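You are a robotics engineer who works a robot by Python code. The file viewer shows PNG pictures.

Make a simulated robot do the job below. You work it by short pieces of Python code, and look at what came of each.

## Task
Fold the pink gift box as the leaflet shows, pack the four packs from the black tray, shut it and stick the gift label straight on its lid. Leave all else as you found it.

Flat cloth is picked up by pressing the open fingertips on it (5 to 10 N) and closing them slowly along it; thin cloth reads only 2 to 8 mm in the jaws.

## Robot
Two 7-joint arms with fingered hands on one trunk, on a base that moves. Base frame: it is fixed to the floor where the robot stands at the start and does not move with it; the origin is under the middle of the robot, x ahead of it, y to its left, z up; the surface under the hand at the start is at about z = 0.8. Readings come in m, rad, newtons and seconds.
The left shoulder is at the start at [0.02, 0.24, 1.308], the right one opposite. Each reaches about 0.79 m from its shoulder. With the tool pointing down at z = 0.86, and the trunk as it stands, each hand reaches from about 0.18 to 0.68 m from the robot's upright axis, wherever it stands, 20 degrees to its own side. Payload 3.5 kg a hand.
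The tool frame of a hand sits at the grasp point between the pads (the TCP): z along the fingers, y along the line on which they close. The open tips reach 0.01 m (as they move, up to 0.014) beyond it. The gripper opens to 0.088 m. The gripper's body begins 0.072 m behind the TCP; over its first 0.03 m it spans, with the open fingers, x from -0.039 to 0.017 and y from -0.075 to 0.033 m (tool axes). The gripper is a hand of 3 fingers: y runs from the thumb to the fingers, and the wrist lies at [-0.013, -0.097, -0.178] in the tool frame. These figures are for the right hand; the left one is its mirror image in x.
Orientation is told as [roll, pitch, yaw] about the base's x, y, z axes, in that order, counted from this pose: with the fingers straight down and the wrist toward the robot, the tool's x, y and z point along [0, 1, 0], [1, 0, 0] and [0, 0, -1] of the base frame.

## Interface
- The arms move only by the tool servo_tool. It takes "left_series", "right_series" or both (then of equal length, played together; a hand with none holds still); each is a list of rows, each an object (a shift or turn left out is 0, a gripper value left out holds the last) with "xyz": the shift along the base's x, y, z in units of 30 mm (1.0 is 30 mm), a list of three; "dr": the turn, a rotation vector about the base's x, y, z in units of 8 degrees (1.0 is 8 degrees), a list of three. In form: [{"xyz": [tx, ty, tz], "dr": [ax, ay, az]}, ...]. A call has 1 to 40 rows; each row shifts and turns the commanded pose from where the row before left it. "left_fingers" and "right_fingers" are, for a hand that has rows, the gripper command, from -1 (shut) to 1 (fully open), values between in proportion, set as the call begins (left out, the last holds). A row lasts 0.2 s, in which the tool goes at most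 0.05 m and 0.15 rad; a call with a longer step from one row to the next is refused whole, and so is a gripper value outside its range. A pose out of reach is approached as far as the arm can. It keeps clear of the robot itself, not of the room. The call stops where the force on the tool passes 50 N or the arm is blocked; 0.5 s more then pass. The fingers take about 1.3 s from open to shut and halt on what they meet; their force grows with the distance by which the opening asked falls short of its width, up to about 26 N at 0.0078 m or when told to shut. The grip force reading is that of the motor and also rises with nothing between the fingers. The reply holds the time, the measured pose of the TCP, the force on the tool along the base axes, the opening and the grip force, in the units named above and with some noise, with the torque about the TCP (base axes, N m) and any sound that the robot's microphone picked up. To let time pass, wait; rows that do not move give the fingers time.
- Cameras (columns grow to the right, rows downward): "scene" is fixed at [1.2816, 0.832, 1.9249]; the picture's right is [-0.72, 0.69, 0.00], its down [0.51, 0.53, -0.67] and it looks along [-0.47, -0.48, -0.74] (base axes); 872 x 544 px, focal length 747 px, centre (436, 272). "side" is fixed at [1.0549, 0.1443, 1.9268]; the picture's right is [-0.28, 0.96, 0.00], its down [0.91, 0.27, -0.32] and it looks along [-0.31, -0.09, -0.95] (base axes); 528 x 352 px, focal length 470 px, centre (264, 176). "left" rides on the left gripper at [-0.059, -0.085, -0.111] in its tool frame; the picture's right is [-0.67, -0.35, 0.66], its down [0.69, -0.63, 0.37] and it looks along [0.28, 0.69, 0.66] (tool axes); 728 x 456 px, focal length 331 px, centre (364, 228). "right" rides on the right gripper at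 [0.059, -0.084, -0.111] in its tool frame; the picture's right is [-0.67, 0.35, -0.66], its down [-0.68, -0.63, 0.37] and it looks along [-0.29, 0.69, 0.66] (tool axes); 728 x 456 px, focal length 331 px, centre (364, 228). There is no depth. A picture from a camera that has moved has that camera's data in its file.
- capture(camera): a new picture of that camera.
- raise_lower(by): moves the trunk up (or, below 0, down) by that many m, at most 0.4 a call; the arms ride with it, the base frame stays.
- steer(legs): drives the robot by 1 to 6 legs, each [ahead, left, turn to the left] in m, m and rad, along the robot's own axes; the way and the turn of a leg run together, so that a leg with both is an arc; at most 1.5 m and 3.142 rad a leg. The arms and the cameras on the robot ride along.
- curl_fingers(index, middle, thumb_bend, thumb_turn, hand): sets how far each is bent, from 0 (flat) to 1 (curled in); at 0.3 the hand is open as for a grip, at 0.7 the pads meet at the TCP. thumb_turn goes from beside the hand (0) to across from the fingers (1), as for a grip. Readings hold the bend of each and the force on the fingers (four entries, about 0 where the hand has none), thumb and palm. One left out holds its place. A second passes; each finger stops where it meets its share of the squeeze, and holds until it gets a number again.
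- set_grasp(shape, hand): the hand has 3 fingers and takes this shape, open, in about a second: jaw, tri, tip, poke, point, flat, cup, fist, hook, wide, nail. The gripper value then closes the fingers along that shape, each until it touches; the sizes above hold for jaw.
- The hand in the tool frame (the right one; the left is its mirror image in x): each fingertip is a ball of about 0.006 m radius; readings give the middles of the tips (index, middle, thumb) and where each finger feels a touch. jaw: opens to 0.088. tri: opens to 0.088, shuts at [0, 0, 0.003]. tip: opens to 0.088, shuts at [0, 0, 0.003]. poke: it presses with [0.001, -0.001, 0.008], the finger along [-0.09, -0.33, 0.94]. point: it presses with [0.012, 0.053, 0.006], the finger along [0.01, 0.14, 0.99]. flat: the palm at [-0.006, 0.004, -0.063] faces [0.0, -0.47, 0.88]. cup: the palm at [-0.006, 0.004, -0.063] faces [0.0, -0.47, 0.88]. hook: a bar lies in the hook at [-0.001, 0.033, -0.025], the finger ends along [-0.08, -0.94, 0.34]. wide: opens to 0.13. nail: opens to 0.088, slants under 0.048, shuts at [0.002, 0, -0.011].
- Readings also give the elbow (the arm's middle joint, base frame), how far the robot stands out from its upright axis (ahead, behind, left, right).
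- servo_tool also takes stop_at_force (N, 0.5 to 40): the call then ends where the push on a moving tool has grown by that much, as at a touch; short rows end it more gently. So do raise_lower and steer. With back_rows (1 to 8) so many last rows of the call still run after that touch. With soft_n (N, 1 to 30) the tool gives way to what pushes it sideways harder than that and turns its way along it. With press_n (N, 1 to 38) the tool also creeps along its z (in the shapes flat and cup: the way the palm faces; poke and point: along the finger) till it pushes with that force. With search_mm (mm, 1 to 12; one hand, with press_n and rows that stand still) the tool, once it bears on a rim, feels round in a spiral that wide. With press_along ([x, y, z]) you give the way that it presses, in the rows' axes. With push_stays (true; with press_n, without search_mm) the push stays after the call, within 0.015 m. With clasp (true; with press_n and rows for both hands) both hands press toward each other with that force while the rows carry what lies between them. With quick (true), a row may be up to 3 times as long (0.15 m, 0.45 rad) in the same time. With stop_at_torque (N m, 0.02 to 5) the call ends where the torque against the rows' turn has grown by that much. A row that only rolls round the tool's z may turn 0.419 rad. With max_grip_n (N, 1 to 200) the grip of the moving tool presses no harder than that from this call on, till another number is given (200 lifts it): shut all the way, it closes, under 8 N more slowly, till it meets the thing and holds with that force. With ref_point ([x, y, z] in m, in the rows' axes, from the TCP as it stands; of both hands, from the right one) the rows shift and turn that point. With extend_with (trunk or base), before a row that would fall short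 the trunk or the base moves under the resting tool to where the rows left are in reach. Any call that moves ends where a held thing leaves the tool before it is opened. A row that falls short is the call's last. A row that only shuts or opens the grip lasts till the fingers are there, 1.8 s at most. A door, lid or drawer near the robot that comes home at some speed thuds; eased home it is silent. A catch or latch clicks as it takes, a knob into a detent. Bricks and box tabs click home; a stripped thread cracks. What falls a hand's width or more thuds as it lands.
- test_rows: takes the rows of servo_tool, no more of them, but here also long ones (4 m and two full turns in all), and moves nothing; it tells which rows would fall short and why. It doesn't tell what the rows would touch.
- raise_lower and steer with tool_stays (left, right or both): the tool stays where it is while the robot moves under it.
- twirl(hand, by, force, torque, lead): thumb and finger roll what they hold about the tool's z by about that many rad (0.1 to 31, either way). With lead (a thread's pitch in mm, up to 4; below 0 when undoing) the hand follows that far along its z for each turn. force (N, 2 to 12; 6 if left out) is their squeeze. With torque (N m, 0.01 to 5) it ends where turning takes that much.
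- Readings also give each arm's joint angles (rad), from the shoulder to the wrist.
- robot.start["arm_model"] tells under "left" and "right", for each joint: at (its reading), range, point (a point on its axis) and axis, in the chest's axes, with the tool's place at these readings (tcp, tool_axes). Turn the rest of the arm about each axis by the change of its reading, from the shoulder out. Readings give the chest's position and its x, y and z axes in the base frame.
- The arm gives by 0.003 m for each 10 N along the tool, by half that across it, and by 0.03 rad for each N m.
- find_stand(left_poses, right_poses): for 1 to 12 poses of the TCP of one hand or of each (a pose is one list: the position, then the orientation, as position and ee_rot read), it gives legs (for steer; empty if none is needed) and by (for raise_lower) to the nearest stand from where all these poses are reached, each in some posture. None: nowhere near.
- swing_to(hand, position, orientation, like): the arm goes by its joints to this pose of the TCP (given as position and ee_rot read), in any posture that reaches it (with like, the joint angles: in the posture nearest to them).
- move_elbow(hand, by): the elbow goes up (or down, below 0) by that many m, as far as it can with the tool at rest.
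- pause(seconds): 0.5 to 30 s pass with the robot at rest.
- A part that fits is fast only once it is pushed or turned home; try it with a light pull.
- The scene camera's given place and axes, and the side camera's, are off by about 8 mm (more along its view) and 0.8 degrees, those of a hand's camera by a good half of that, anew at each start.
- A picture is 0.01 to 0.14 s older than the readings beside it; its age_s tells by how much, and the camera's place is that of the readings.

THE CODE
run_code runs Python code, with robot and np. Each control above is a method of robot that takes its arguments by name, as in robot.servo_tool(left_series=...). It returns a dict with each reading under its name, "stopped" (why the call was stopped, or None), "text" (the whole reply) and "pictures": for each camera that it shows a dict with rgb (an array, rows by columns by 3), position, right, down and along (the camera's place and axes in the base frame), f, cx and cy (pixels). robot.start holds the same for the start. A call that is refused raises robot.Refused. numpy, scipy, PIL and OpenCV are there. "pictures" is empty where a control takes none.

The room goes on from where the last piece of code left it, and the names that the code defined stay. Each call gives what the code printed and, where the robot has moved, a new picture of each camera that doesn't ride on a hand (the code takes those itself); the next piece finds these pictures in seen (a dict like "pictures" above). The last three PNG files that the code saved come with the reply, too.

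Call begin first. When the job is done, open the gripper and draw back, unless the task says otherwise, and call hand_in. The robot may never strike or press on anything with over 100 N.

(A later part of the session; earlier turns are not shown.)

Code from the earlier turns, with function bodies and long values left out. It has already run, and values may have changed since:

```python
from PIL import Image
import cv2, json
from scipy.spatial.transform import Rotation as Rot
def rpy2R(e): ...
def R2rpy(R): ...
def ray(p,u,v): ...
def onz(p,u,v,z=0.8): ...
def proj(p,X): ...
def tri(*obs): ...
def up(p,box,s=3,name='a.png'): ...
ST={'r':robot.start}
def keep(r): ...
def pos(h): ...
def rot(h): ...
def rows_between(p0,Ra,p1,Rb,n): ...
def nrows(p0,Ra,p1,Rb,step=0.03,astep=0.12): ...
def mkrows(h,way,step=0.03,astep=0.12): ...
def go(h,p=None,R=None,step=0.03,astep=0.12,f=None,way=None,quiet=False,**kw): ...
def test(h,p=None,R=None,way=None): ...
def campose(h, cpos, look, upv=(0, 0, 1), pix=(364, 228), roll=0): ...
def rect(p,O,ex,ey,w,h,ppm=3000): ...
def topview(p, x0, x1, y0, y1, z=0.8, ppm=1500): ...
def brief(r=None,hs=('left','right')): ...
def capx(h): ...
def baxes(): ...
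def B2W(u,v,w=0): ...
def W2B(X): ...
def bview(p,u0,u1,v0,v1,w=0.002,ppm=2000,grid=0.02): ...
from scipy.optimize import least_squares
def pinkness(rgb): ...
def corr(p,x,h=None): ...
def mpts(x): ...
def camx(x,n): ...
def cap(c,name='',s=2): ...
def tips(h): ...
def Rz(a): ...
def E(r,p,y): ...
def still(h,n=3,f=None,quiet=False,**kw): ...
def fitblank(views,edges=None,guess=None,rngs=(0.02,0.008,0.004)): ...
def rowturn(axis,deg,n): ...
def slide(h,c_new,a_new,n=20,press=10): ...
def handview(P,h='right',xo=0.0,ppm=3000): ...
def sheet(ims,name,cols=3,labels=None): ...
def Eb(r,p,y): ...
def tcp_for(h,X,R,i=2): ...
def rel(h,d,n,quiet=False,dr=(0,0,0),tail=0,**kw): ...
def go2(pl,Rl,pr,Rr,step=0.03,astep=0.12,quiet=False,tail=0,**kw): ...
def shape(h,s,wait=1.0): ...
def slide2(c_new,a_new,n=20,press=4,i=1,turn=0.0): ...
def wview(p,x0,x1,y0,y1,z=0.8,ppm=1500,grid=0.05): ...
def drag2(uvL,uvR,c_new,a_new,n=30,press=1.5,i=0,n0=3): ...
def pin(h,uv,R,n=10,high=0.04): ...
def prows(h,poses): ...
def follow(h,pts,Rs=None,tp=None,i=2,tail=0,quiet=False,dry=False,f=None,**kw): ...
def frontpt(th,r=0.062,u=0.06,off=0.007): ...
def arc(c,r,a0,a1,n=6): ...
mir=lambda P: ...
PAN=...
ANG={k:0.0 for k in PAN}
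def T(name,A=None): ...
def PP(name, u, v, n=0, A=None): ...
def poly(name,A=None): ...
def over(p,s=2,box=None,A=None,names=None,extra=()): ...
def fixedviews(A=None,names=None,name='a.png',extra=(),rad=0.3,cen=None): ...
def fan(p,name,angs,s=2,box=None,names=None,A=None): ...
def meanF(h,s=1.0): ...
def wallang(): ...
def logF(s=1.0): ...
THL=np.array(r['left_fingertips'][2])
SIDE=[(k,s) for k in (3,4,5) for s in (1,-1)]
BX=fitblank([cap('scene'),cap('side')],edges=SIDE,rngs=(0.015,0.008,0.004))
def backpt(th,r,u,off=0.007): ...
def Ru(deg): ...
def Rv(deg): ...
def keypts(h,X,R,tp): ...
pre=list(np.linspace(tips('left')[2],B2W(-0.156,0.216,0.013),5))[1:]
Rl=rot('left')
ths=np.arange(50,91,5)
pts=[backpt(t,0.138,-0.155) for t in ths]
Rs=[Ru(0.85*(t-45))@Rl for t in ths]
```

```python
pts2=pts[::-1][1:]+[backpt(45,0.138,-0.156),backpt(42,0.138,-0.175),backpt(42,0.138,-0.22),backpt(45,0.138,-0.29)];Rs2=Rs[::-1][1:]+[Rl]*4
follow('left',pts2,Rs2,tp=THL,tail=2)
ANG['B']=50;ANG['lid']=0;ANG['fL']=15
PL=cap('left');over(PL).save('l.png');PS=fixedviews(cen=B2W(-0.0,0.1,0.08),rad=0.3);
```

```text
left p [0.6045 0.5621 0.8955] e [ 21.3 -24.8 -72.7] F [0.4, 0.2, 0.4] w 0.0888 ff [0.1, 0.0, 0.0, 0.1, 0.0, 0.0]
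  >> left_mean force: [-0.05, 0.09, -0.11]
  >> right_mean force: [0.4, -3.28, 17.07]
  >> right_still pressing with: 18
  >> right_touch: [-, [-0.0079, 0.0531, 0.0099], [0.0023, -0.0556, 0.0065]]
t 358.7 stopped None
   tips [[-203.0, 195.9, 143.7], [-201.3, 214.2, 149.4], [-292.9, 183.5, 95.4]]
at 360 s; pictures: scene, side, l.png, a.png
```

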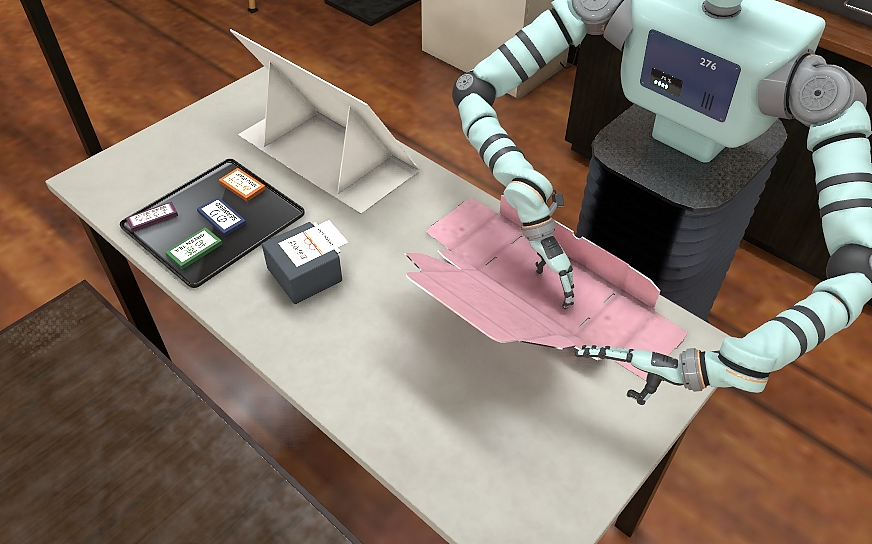

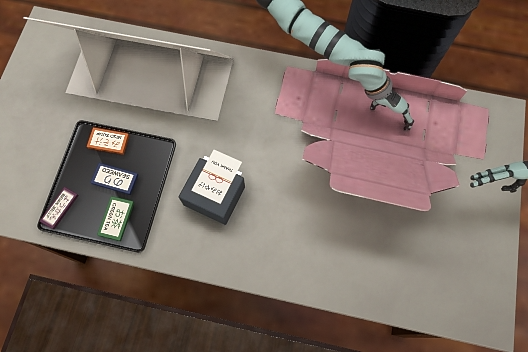

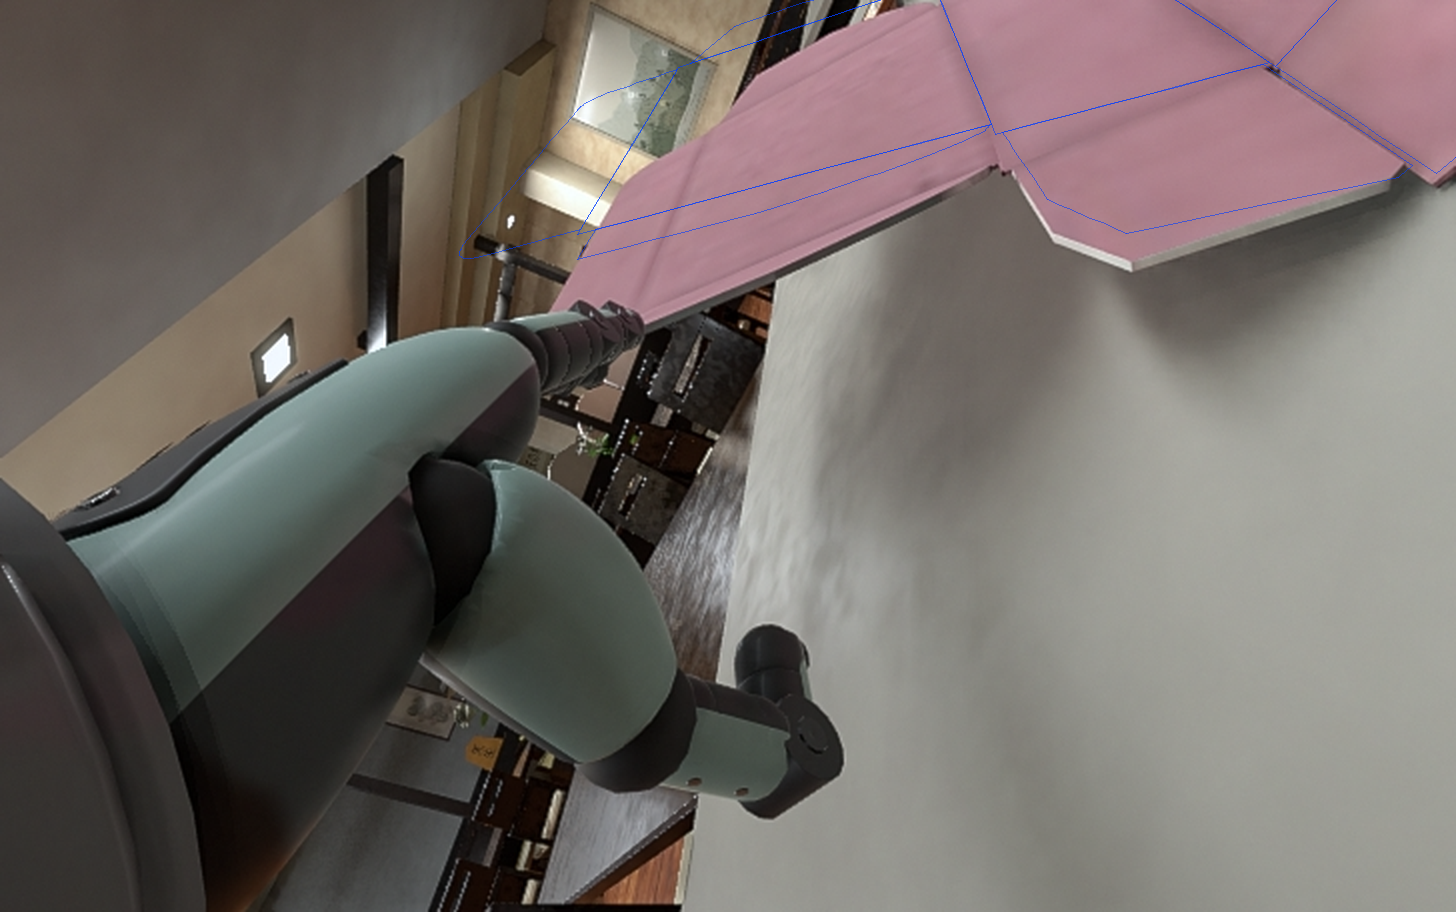

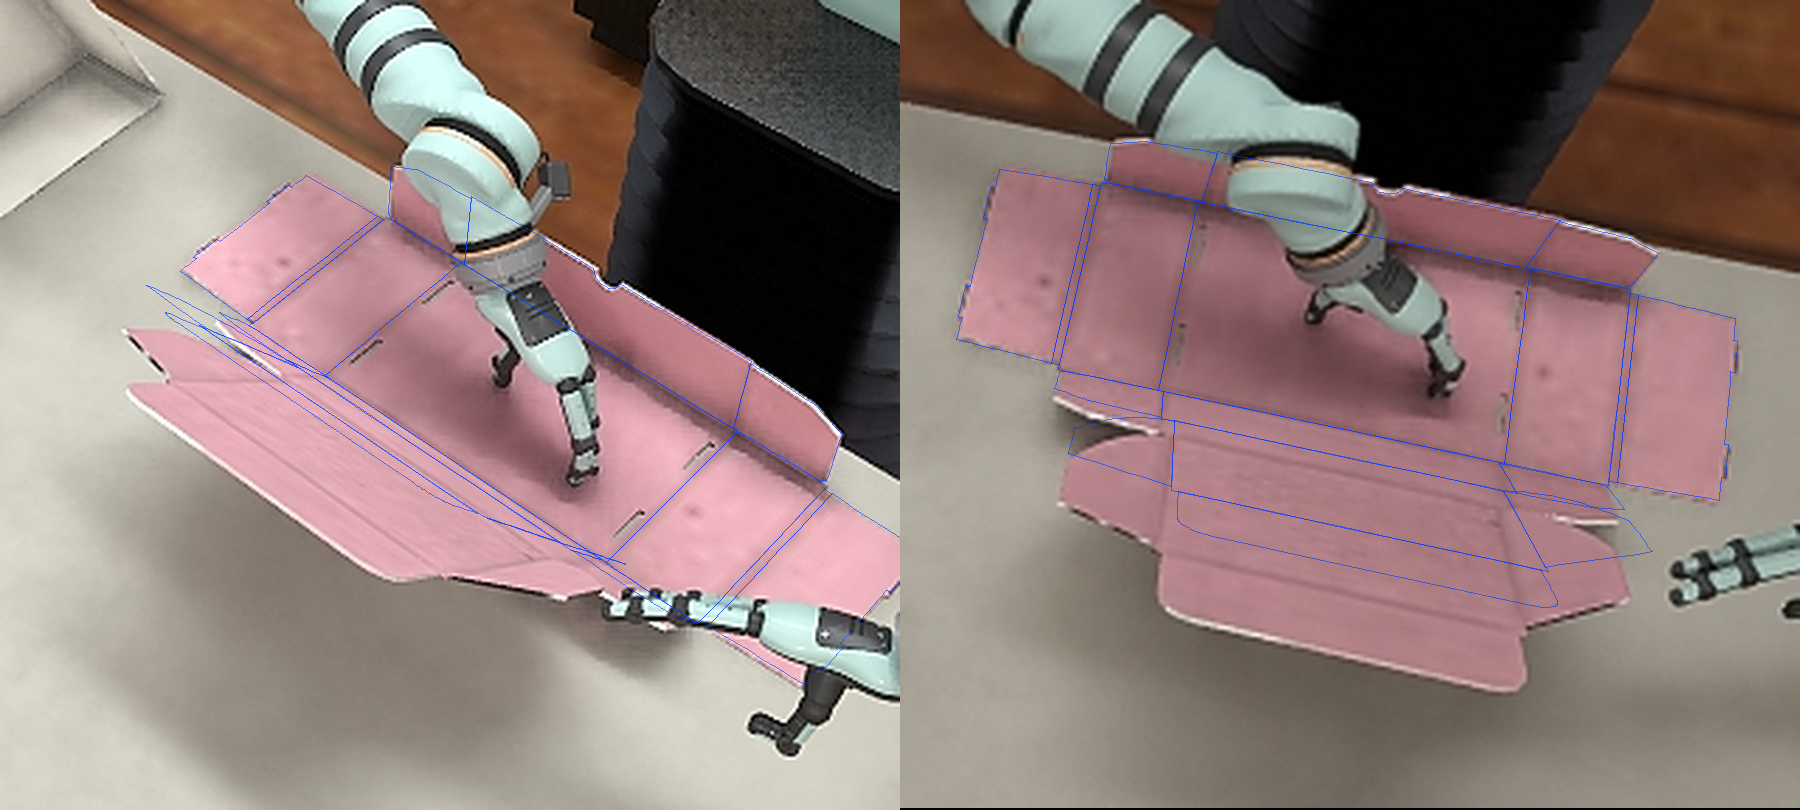

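```python
FV={}
def fixedviews(A=None,names=None,name='a.png',extra=(),rad=0.3,cen=None):
    ims=[];ps=[]
    for k,c in enumerate(('scene','side')):
        p=cap(c);X=B2W(0,0.03,0.05) if cen is None else cen;q=proj(p,X);r=rad*p['f']/((X-p['position'])@p['along'])
        box=(int(q[0]-r),int(q[1]-r*0.9),int(q[0]+r),int(q[1]+r*0.9));s=900/(box[2]-box[0])
        ims.append(over(p,s,box,A,names,extra));ps.append(p);FV[k]=(p,box,s)
    S=Image.new('RGB',(1800,810));S.paste(ims[0],(0,0));S.paste(ims[1],(900,0));S.save(name);return ps
def fv(x,y):
    k=int(x>=900);p,box,s=FV[k];return p,box[0]+(x-900*k)/s,box[1]+y/s
def hv(p,x,y,s=2): return p,x/s,y/s
def fitpts(obs,free,pose=False):
    # obs: (panel,u,v,(pic,px,py))
    def setx(x):
        for k,v in zip(free,x): ANG[k]=float(v)
        if pose: BX['c']=np.array([x[-3],x[-2],0.8]);BX['a']=x[-1]
    def res(x):
        setx(x);return np.concatenate([(proj(o[0],PP(n,u,v))-o[1:])*np.linalg.norm(PP(n,u,v)-o[0]['position'])/o[0]['f']*1000 for n,u,v,o in obs])
    x0=[ANG[k] for k in free]+([BX['c'][0],BX['c'][1],BX['a']] if pose else [])
    s=least_squares(res,x0,x_scale='jac');setx(s.x)
    print({k:round(ANG[k],1) for k in free},BX['c'],np.degrees(BX['a']),'res mm',np.round(s.fun,1))
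go('right',pos('right')+[0,0,0.10],quiet=True)
go('right',B2W(0.235,0.01,0.11),Eb(0,-2,25),quiet=True)
pin('right',(0.235,0.01),Eb(0,-2,25),n=18,high=0.04)
ANG['B']=39;ANG['fL']=12
Rb=Eb(0,-20,-88)
ths=np.arange(35,131,5)
pts=[backpt(t,0.236,-0.094) for t in ths];Rs=[Ru(t-18)@Rb for t in ths]
pre=[backpt(33,0.25,-0.22),backpt(33,0.24,-0.14),backpt(33,0.236,-0.094)]
follow('left',pre+pts,[Rs[0]]*3+Rs,tp=THL,dry=True)
for k in (0,10,19): print(ths[k],keypts('left',pts[k],Rs[k],THL))
fixedviews(cen=B2W(-0.0,0.1,0.08),rad=0.3);
```

```text
right p [0.4467 0.0455 0.8108] e [-0.2 -2.5 27.8] F [-3.1, -2.5, 18.0] w 0.0856 ff [0.0, 10.0, 0.1, 0.0, 8.3, 0.1]
  >> left_mean force: [-0.06, 0.18, 0.07]
  >> right_mean force: [-0.48, -1.2, 14.57]
  >> right_still pressing with: 18
  >> right_touch: [-, [-0.0083, 0.0516, 0.0086], [0.0, -0.0524, 0.0051]]
t 371.2 stopped None
27 left hand would fall short: row 2, 3 (row 2: the arm is stretched; short by 0.004 m and 0.0 rad; another posture of the arm reaches the last pose; with extend_with the robot looks for a place from which the rows are in reach)
35 {'cam': array([-185.,  196.,  183.]), 'wrist': array([-223.,  247.,  259.]), 'idx': array([ -1., 259., 172.]), 'mid': array([  7., 276., 176.])}
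85 {'cam': array([-185.,   15.,  207.]), 'wrist': array([-223.,  -11.,  295.]), 'idx': array([ -1.,  64., 248.]), 'mid': array([  7.,  72., 264.])}
130 {'cam': array([-185., -112.,  101.]), 'wrist': array([-223., -192.,  145.]), 'idx': array([  -1., -106.,  165.]), 'mid': array([   7., -112.,  181.])}
at 371 s; pictures: scene, side, a.png
```

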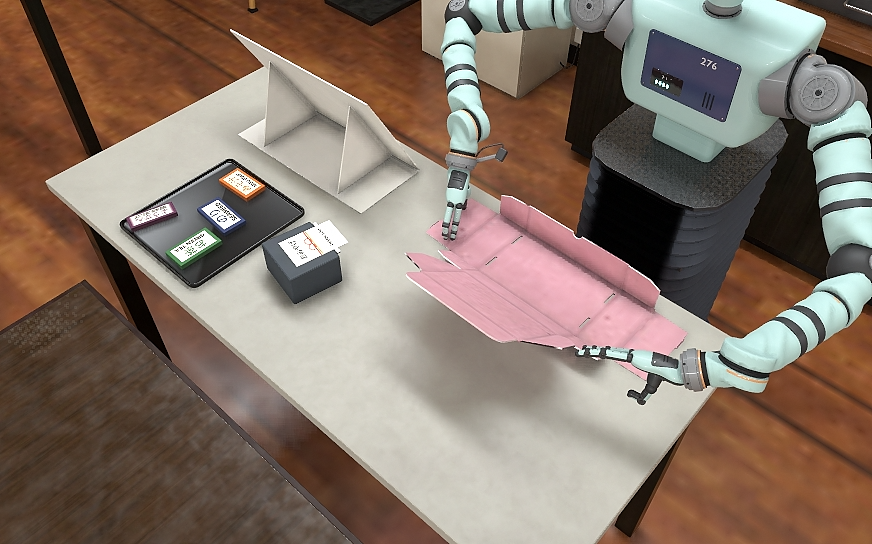

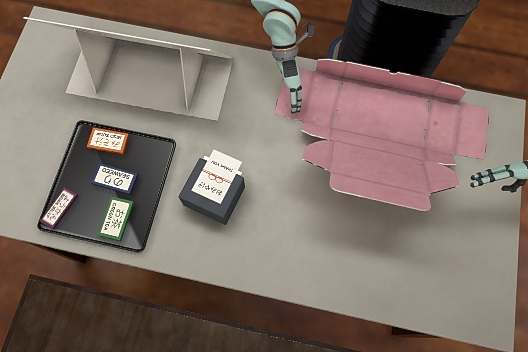

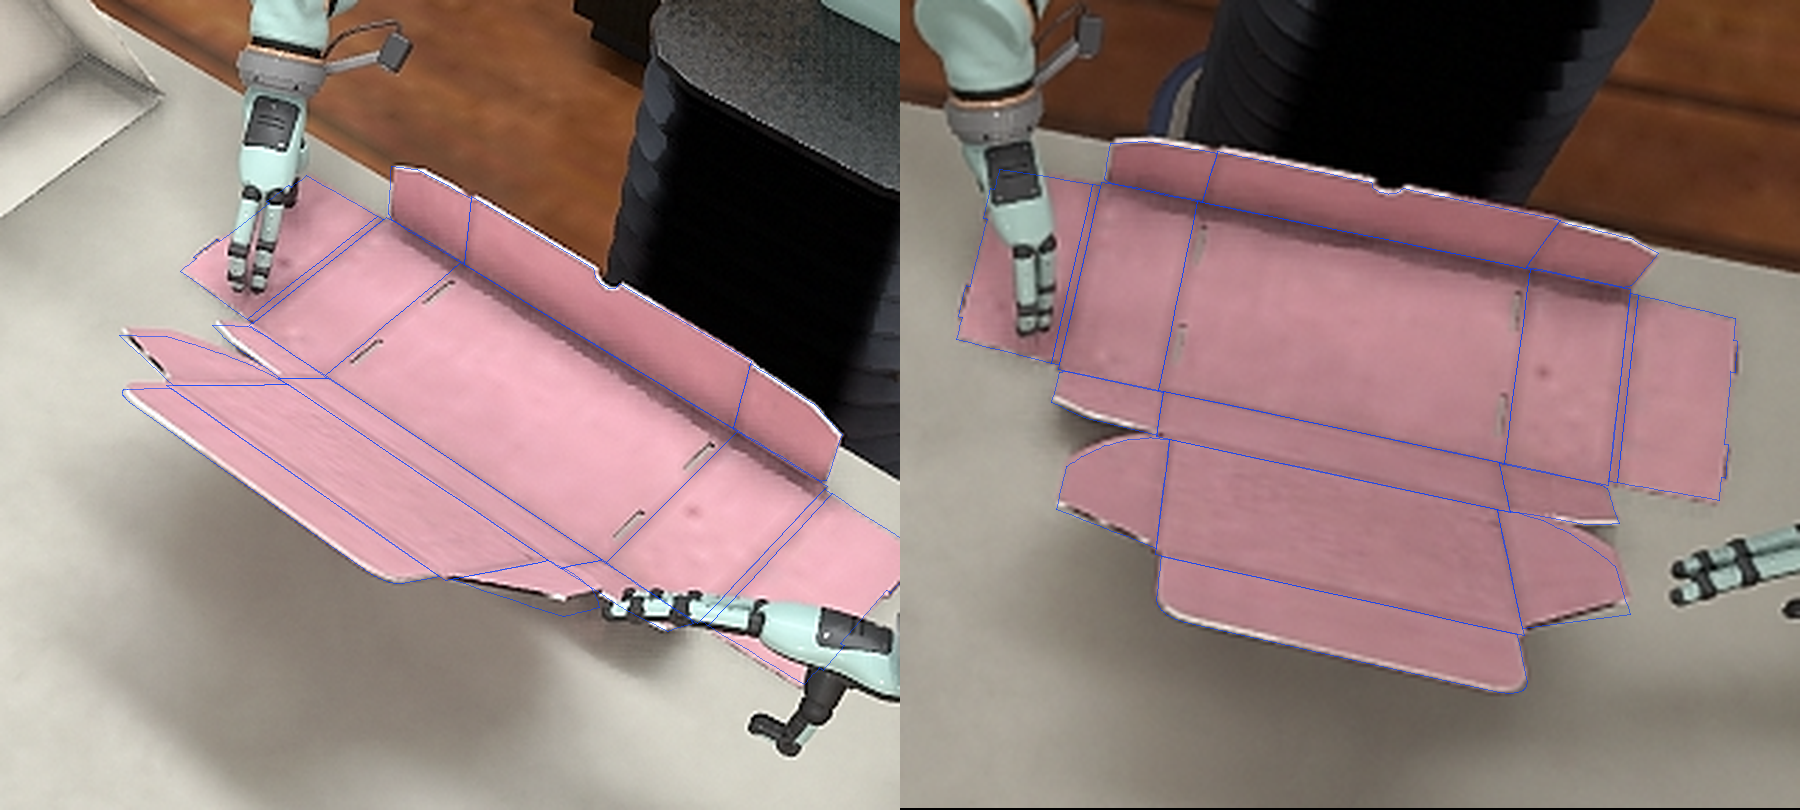

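```python
ANG['fL']=20
Rb=Eb(0,-20,-80)
ths=np.arange(35,131,5)
pts=[backpt(t,0.238,-0.094) for t in ths];Rs=[Ru(t-16)@Rb for t in ths]
pre=[backpt(38,0.24,-0.25),backpt(35,0.247,-0.19),backpt(35,0.242,-0.15),backpt(35,0.24,-0.125),backpt(35,0.238,-0.11),backpt(35,0.238,-0.094)]
if follow('left',pre+pts,[Rs[0]]*6+Rs,tp=THL,dry=True):
    follow('left',pre[:4],Rs[0],tp=THL,tail=2)
    over(cap('left')).save('l.png');fixedviews(cen=B2W(-0.1,0.2,0.1),rad=0.2);
```

```text
29 left hand would fall short: row 3, 5 (row 3: the arm is stretched; short by 0.015 m and 0.035 rad; another posture of the arm reaches the last pose; with extend_with the robot looks for a place from which the rows are in reach)
at 371 s; pictures: scene, side
```

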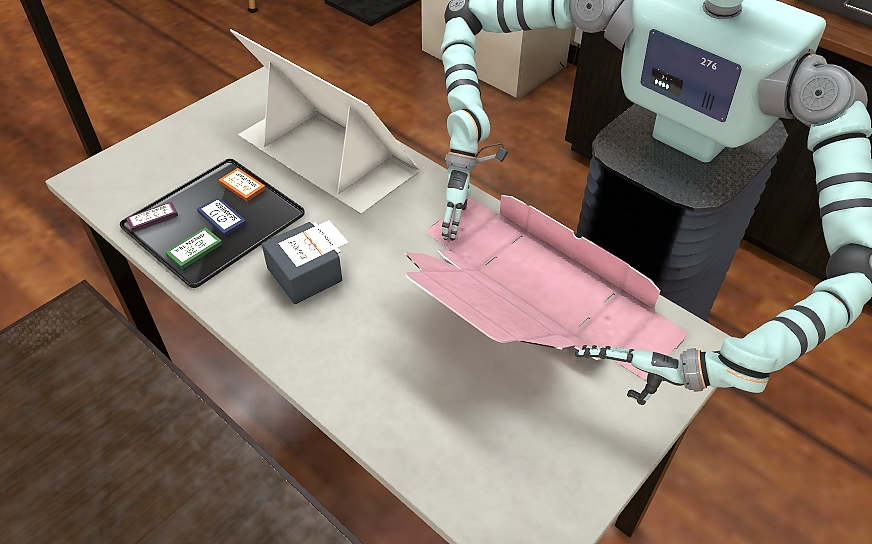

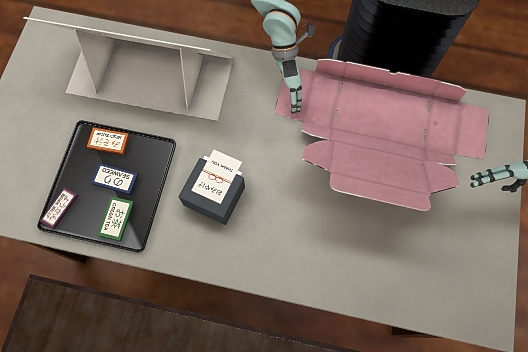

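```python
r=keep(robot.steer(legs=[[0.04,0.0,0]],tool_stays='both'));brief(r);print(r['robot x, y, heading'])
still('right',3,press_n=18,push_stays=True,press_along=[0,0,-1])
Rb=Eb(0,-28,-82)
Rs=[Ru(t-12)@Rb for t in ths]
if follow('left',pre+pts,[Rs[0]]*6+Rs,tp=THL,dry=True) or follow('left',pre+pts[:13],[Rs[0]]*6+Rs[:13],tp=THL,dry=True):
    follow('left',pre[:3],Rs[0],tp=THL,tail=2)
    over(cap('left')).save('l.png');fixedviews(cen=B2W(-0.1,0.2,0.1),rad=0.2);
```

```text
left p [0.6039 0.561  0.8962] e [ 21.3 -24.7 -72.6] F [0.5, -0.6, 0.4] w 0.0889 ff [0.1, 0.0, 0.0, 0.1, 0.0, 0.0]
right p [0.4446 0.0448 0.8108] e [-0.3 -2.  28. ] F [-2.6, -3.6, 15.7] w 0.0787 ff [0.0, 7.1, 0.1, 0.0, 9.3, 0.0]
  >> right_still pressing with: 18
  >> right_touch: [-, [-0.0079, 0.0543, 0.009], [0.0032, -0.0561, 0.0061]]
t 373.3 stopped None
[0.0392, 0.2969, 0.049]
right p [0.4448 0.0448 0.8107] e [-0.3 -1.8 28.1] F [-2.8, -2.3, 19.2] w 0.0787 ff [0.1, 6.8, 0.0, 0.0, 11.8, 0.0]
  >> left_mean force: [0.22, 0.0, 0.2]
  >> right_mean force: [-2.34, -2.96, 17.57]
  >> right_still pressing with: 18
  >> right_touch: [-, [-0.0079, 0.0542, 0.0094], [0.0038, -0.056, 0.0061]]
t 374.1 stopped None
29 every row is in reach
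left p [0.7025 0.4207 0.9403] e [ 26.1 -28.8 -91.3] F [0.2, 0.5, 0.4] w 0.0889 ff [0.0, 0.1, 0.1, 0.0, 0.1, 0.1]
  >> left_mean force: [0.03, -0.51, -0.06]
  >> right_mean force: [-0.75, -0.64, 19.05]
  >> right_still pressing with: 18
  >> right_touch: [-, [-0.0083, 0.0533, 0.0091], [0.0035, -0.0559, 0.0057]]
t 376.5 stopped None
   tips [[-62.6, 263.4, 191.8], [-56.3, 280.0, 199.1], [-148.6, 280.6, 138.1]]
at 378 s; pictures: scene, side, l.png, a.png
```

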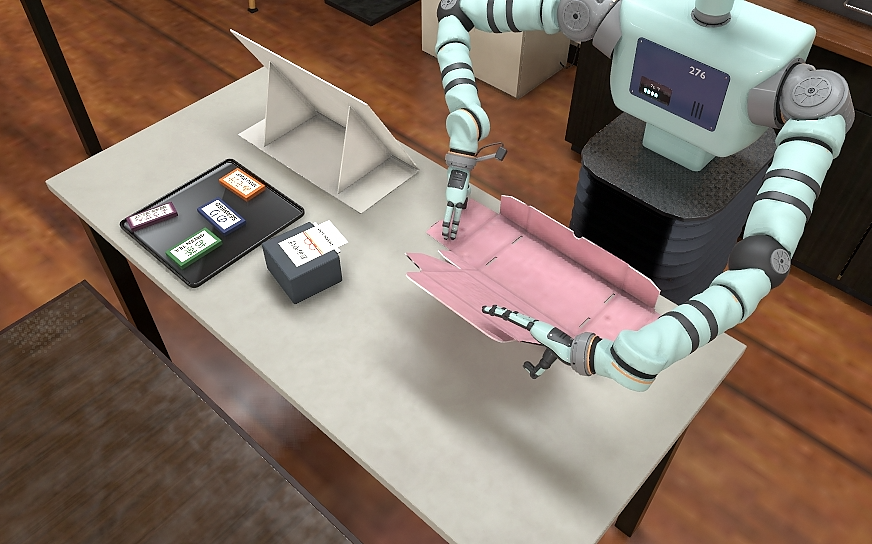

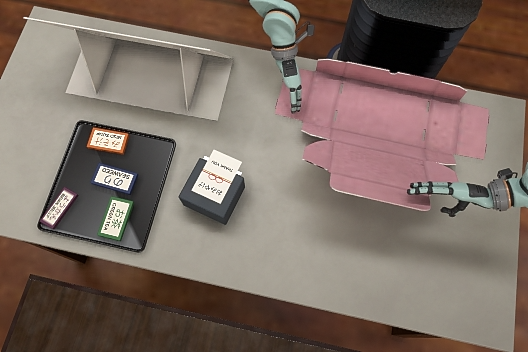

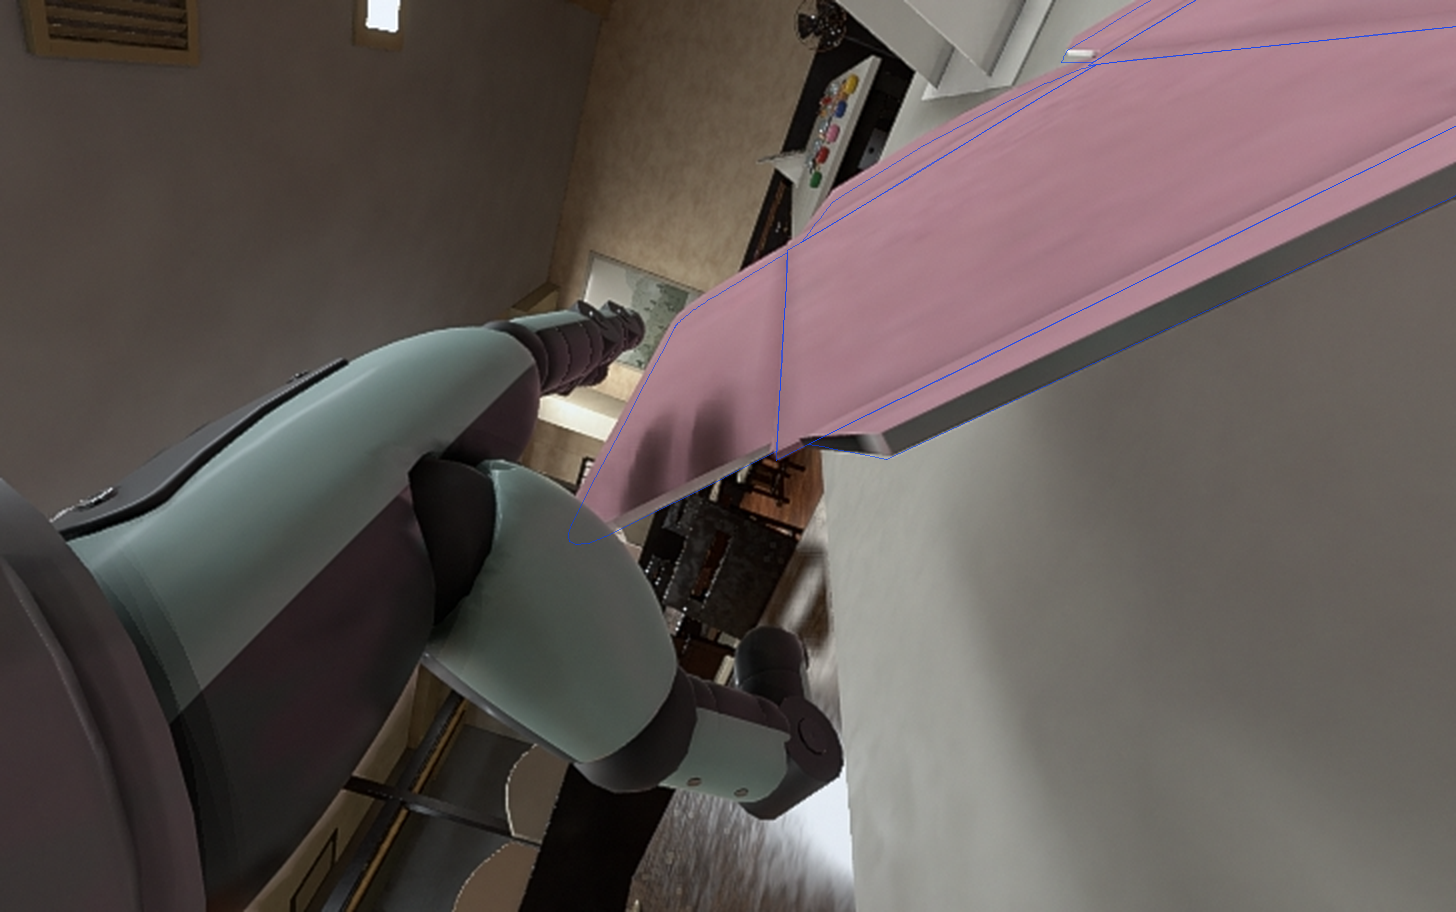

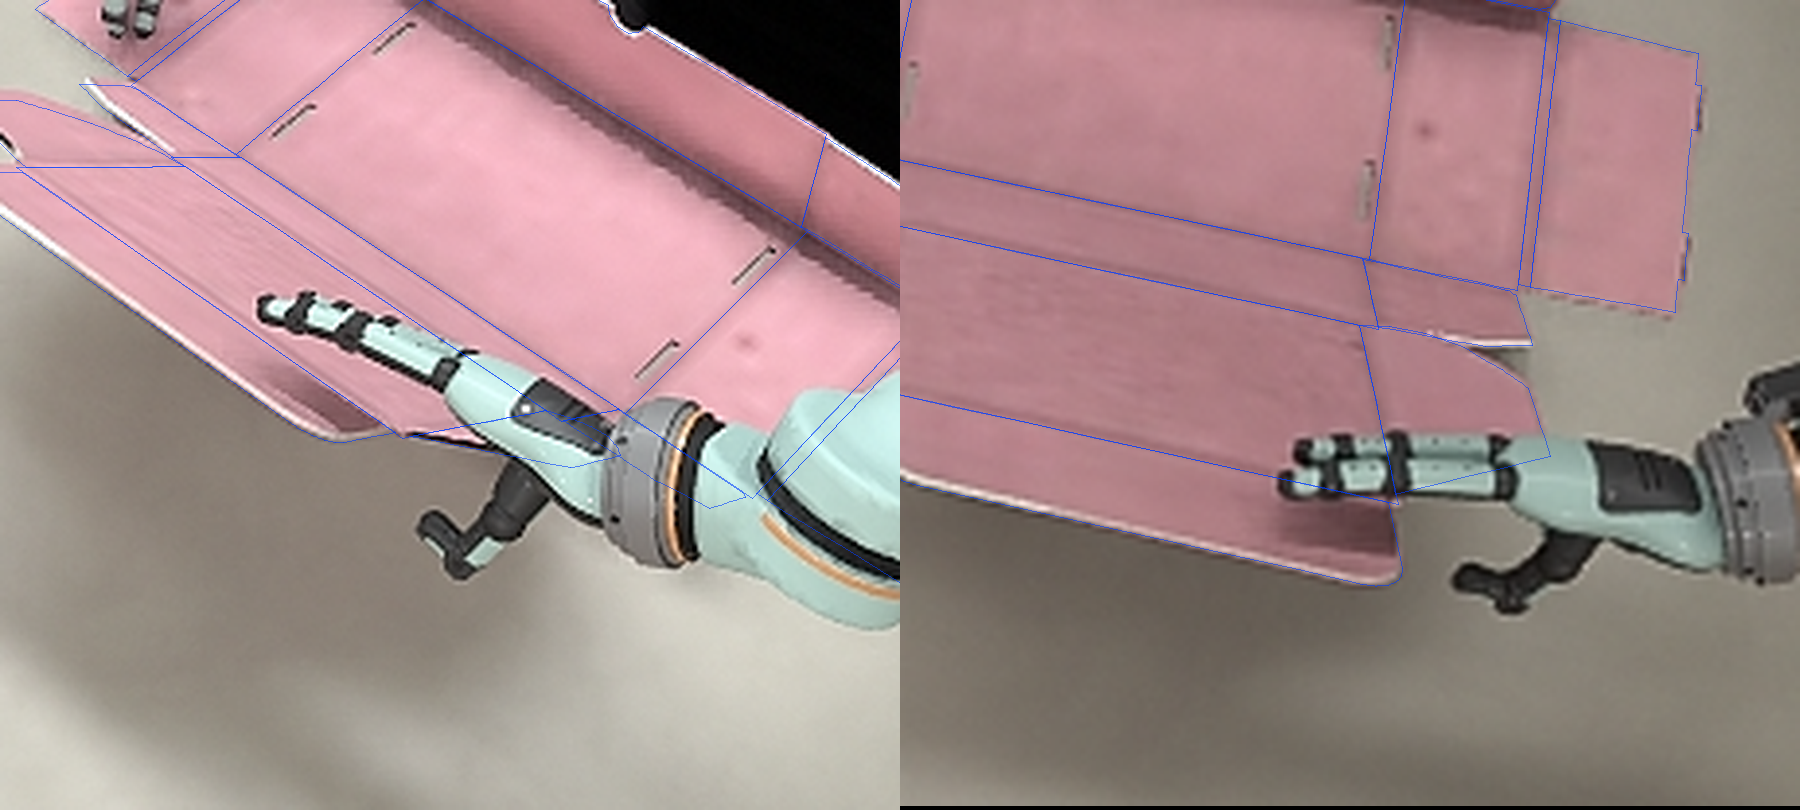

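```python
def seg(a,b,r0,r1,n): return [(np.array(a)*(1-t)+np.array(b)*t,r0*(1-t)+r1*t) for t in np.linspace(0,1,n)]
def fingerchain(base,tip,L,sign):
    # rough 3-link chain from base to tip, bulging to the dorsal side
    base=np.array(base,float);tip=np.array(tip,float);d=np.linalg.norm(tip-base);L=np.array(L)
    best=None
    for q in np.radians(np.arange(0,125,2)):
        an=np.array([0,q,q*1.75]);P=np.cumsum(np.c_[L*np.cos(an),L*np.sin(an)],0);e=abs(np.linalg.norm(P[-1])-d)
        if best is None or e<best[0]: best=(e,P)
    P=best[1];t=np.arctan2(P[-1,1],P[-1,0]);P=P@np.array([[np.cos(t),-np.sin(t)],[np.sin(t),np.cos(t)]])
    e1=(tip-base)/d;e2=np.cross([1,0,0],e1)*sign;e2/=np.linalg.norm(e2)
    return [base]+[base+p[0]*e1+p[1]*e2 for p in P[:2]]+[tip]
def handmodel(h,ft=None):
    s=1 if h=='right' else -1;ft=np.array(ST['r'][h+'_fingertips'] if ft is None else ft)*1000*[s,1,1];M={}
    for k,(nm,x) in enumerate((('index',6),('middle',-9))):
        c=fingerchain([x,24,-68],ft[k],[39,22,15],1);M[nm]=seg(c[0],c[1],7,7,6)+seg(c[1],c[2],7,6.5,4)+seg(c[2],c[3],6.5,6,4)
    c=fingerchain([2,-25,-77],ft[2],[35,27,21],-1)
    M['thumbbase']=seg(c[0],c[1],13,10,5);M['thumb']=seg(c[1],c[2],8,7,5)+seg(c[2],c[3],7,6,5)
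    M['palm']=[q for x in(-11,5) for q in seg([x,18,-75],[x,-45,-103],9,16,7)]
    M['ring']=[(np.array([-8,-64,-115])+22*(np.cos(t)*np.array([1,0,0])+np.sin(t)*np.array([0,0.47,-0.88])),13) for t in np.linspace(0,6.28,12,endpoint=False)]
    M['wrist']=seg([-10,-85,-130],[-13,-100,-172],30,42,4)
    M['cam']=[(np.array([63,-92,-119]),17)]+seg([25,-68,-117],[63,-92,-119],6,6,4)
    return {k:(np.array([q[0] for q in v])*[s,1,1]/1000,np.array([q[1] for q in v])/1000) for k,v in M.items()}
def pdist(name,X,A=None):
    M=np.linalg.inv(T(name,A));Y=X@M[:3,:3].T+M[:3,3];P=(np.array(PAN[name][3],np.float32)).reshape(-1,1,2)
    d=np.array([max(0,-cv2.pointPolygonTest(P,(float(y[0]*1000),float(y[1]*1000)),True)) for y in Y])/1000
    return np.hypot(d,Y[:,2])-0.0008
def clear(h,p,R,A=None,ft=None,lim=0.012,HM=None):
    HM=HM or handmodel(h,ft);out=[]
    keys=list(HM);X=np.concatenate([HM[k][0] for k in keys])@R.T+p;r=np.concatenate([HM[k][1] for k in keys]);lab=np.concatenate([[k]*len(HM[k][1]) for k in keys])
    for name in list(PAN)+['table']:
        d=(X[:,2]-0.8 if name=='table' else pdist(name,X,A))-r
        for k in keys:
            m=d[lab==k].min()
            if m<lim: out.append(f'{k}-{name}:{m*1000:.0f}')
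    return out
def chk(h,pts,Rs,tp,As=None,ft=None,lim=0.012,every=1):
    HM=handmodel(h,ft)
    if np.ndim(Rs)==2: Rs=[Rs]*len(pts)
    for k in list(range(0,len(pts)-1,every))+[len(pts)-1]:
        print(k,clear(h,np.array(pts[k])-Rs[k]@np.array(tp),Rs[k],As[k] if As else None,lim=lim,HM=HM))
chk('left',pre[2:]+pts,[Rs[0]]*4+Rs,THL,[None]*4+[{'B':max(39,t-3),'lid':3*(t>42)} for t in ths],lim=0.02,every=3)
```

```text
0 ['middle-tuck:18']
3 ['thumbbase-lid:12', 'thumb-lid:9', 'middle-tuck:18', 'thumbbase-tuck:13', 'thumb-tuck:10', 'thumbbase-fL:12', 'thumb-fL:13']
6 ['thumbbase-lid:19', 'thumb-lid:-1', 'thumb-tuck:-6', 'thumbbase-fL:15', 'thumb-fL:7']
9 ['thumbbase-lid:19', 'thumb-lid:-1', 'thumb-tuck:-6', 'thumbbase-fL:15', 'thumb-fL:7']
12 ['thumbbase-lid:19', 'thumb-lid:-1', 'thumb-tuck:-6', 'thumbbase-fL:15', 'thumb-fL:7']
15 ['thumbbase-lid:19', 'thumb-lid:-1', 'thumb-tuck:-6', 'thumbbase-fL:15', 'thumb-fL:7']
18 ['thumbbase-lid:19', 'thumb-lid:-1', 'thumb-tuck:-7', 'thumbbase-fL:15', 'thumb-fL:7']
21 ['thumbbase-lid:19', 'thumb-lid:-1', 'thumb-tuck:-7', 'thumbbase-fL:15', 'thumb-fL:7']
23 ['thumbbase-lid:20', 'thumb-lid:-1', 'thumb-tuck:-7', 'cam-eFL:14', 'thumbbase-fL:15', 'thumb-fL:7']
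at 378 s; pictures: none, as the robot has not moved
```

```python
follow('left',pre[3:]+pts[:14],[Rs[0]]*3+Rs[:14],tp=THL,tail=3)
ANG['B']=97;ANG['lid']=3
over(cap('left')).save('l.png');fixedviews(cen=B2W(0,0.03,0.12),rad=0.3);
```

```text
left p [0.4655 0.3545 1.037 ] e [  91.9   -7.7 -114.9] F [0.3, 0.8, 0.0] w 0.0894 ff [0.1, 0.0, 0.0, 0.0, 1.1, 0.0]
  >> left_mean force: [0.6, 0.14, -0.29]
  >> left_touch: [-, -, [-0.0032, -0.0202, -0.0167]]
  >> right_mean force: [-1.81, -1.49, 18.74]
  >> right_still pressing with: 18
  >> right_touch: [-, [-0.0079, 0.0517, 0.0098], [0.0038, -0.056, 0.0057]]
t 383.8 stopped None
   tips [[-9.0, -11.0, 238.6], [-2.4, -10.7, 256.6], [-96.0, 45.6, 232.9]]
at 385 s; pictures: scene, side, l.png, a.png
```

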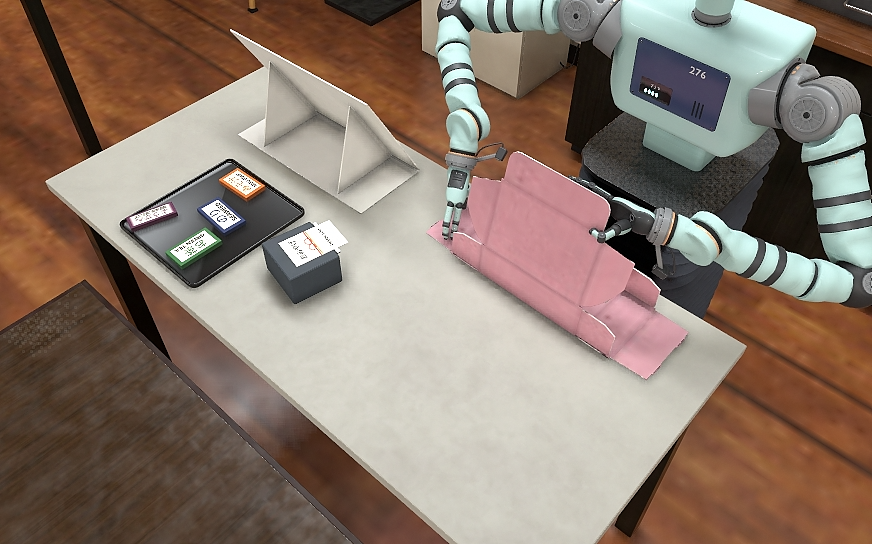

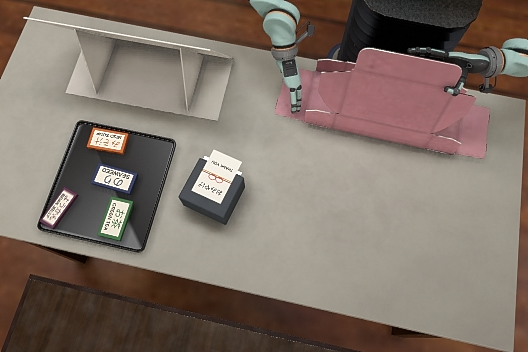

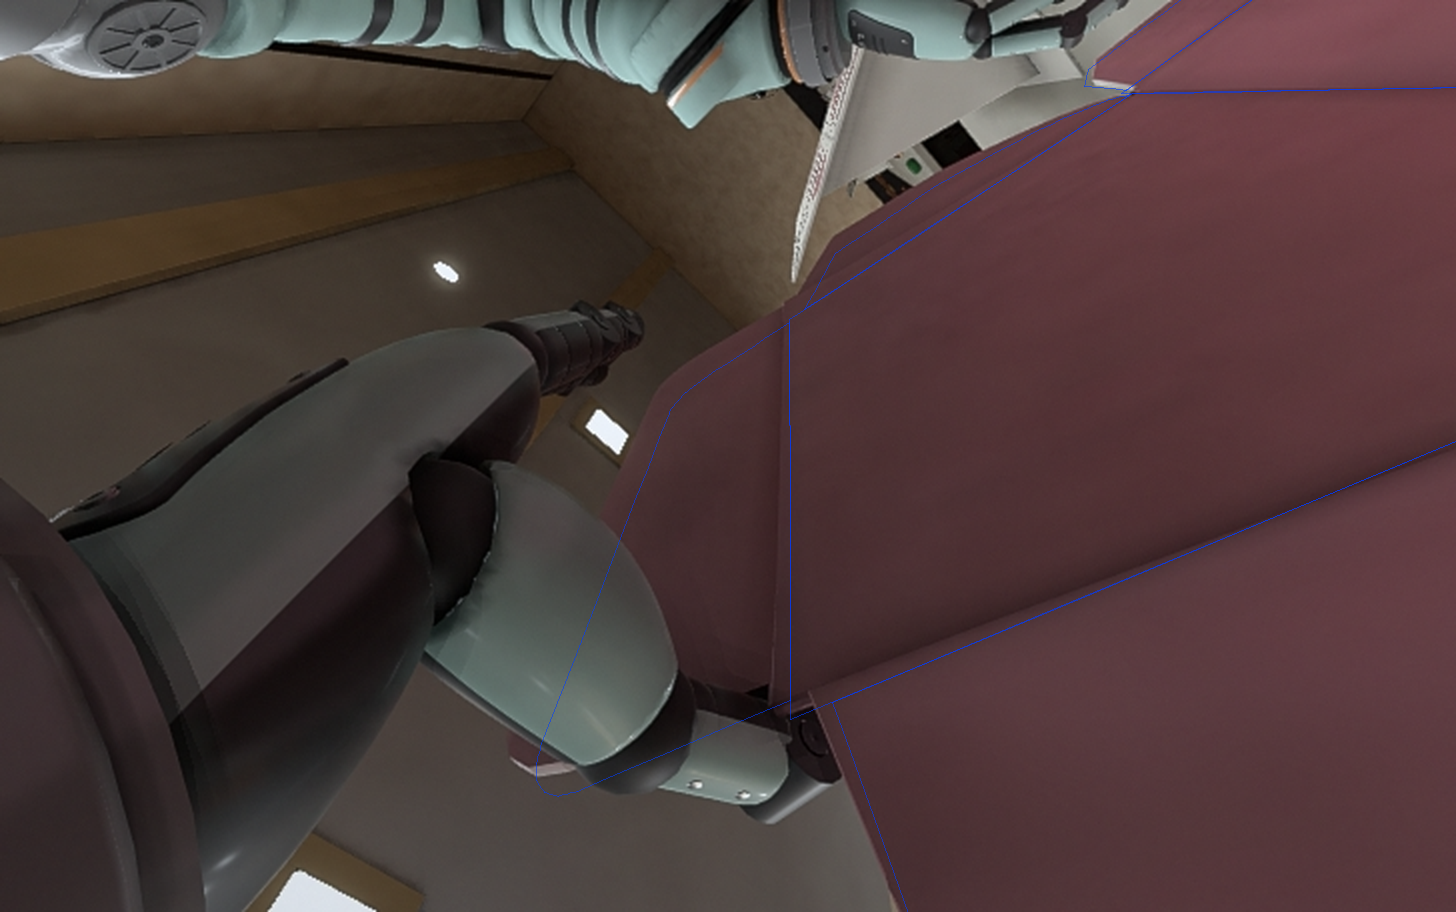

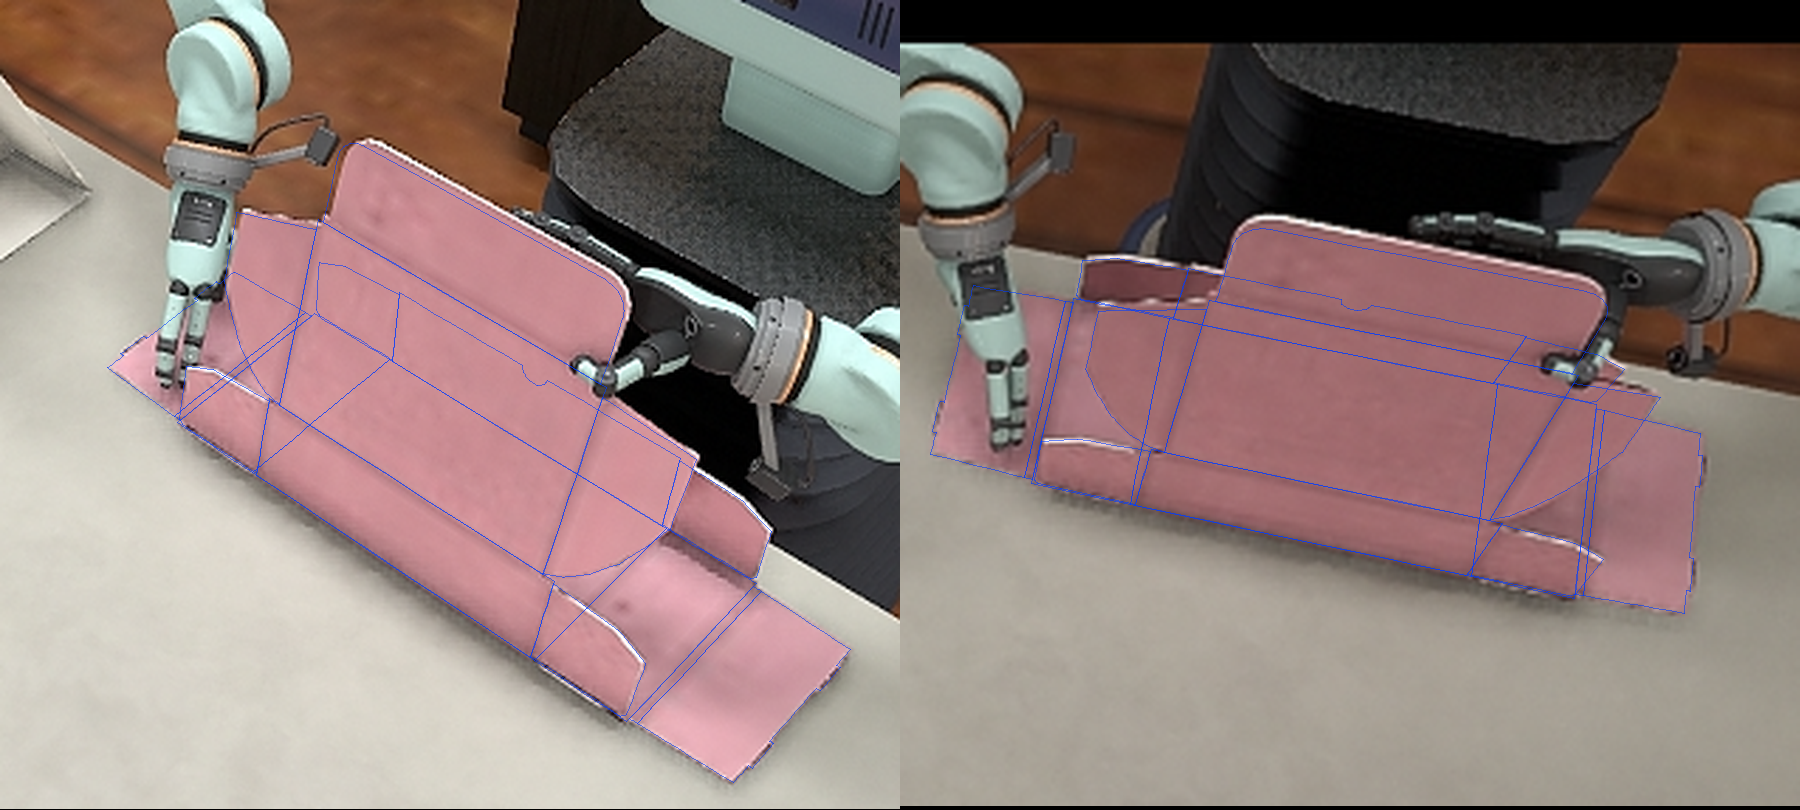

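```python
print(clear('right',pos('right'),rot('right'),{'B':125,'lid':6},lim=0.025))
follow('left',pts[14:19],Rs[14:19],tp=THL,tail=3);keep(robot.pause(seconds=2))
fixedviews(A={'B':122,'lid':5},cen=B2W(0,0.03,0.12),rad=0.3,name='b.png');
follow('left',pts[9:18][::-1],Rs[9:18][::-1],tp=THL,tail=3)
ANG['B']=88;ANG['lid']=1
over(cap('left')).save('l.png');fixedviews(cen=B2W(0,0.03,0.12),rad=0.3);
```

```text
['index-eBR:11', 'middle-eBR:24', 'index-SR:10', 'middle-SR:20', 'index-spR:5', 'middle-spR:15', 'index-IR:2', 'middle-IR:1', 'thumb-IR:1', 'index-table:4', 'middle-table:3', 'thumb-table:3']
left p [0.366  0.3466 1.0056] e [ 113.8    4.1 -115.7] F [0.1, 1.9, 1.1] w 0.0903 ff [0.0, 0.0, 0.0, 0.0, 2.4, 0.0]
  >> left_mean force: [0.61, 1.93, 0.72]
  >> left_touch: [-, -, [0.0013, -0.0329, -0.0233]]
  >> right_mean force: [-1.15, -2.47, 18.74]
  >> right_still pressing with: 18
  >> right_touch: [-, [-0.008, 0.0525, 0.01], [0.0028, -0.0546, 0.0068]]
t 388.7 stopped None
   tips [[-6.4, -106.5, 183.8], [0.0, -113.8, 200.3], [-94.2, -52.3, 201.7]]
left p [0.5489 0.3609 1.0368] e [  73.9  -16.8 -111.2] F [0.1, -0.2, 0.5] w 0.0888 ff [0.0, 0.0, 0.0, 0.1, 0.0, 0.1]
  >> left_mean force: [0.15, 0.07, -0.21]
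  >> right_mean force: [-0.93, -2.33, 18.31]
  >> right_still pressing with: 18
  >> right_touch: [-, [-0.0084, 0.0529, 0.0101], [0.0034, -0.055, 0.0061]]
t 394.7 stopped None
   tips [[-11.2, 76.4, 257.6], [-4.7, 82.8, 274.5], [-96.8, 127.4, 231.8]]
at 396 s; pictures: scene, side, b.png, l.png, a.png
```

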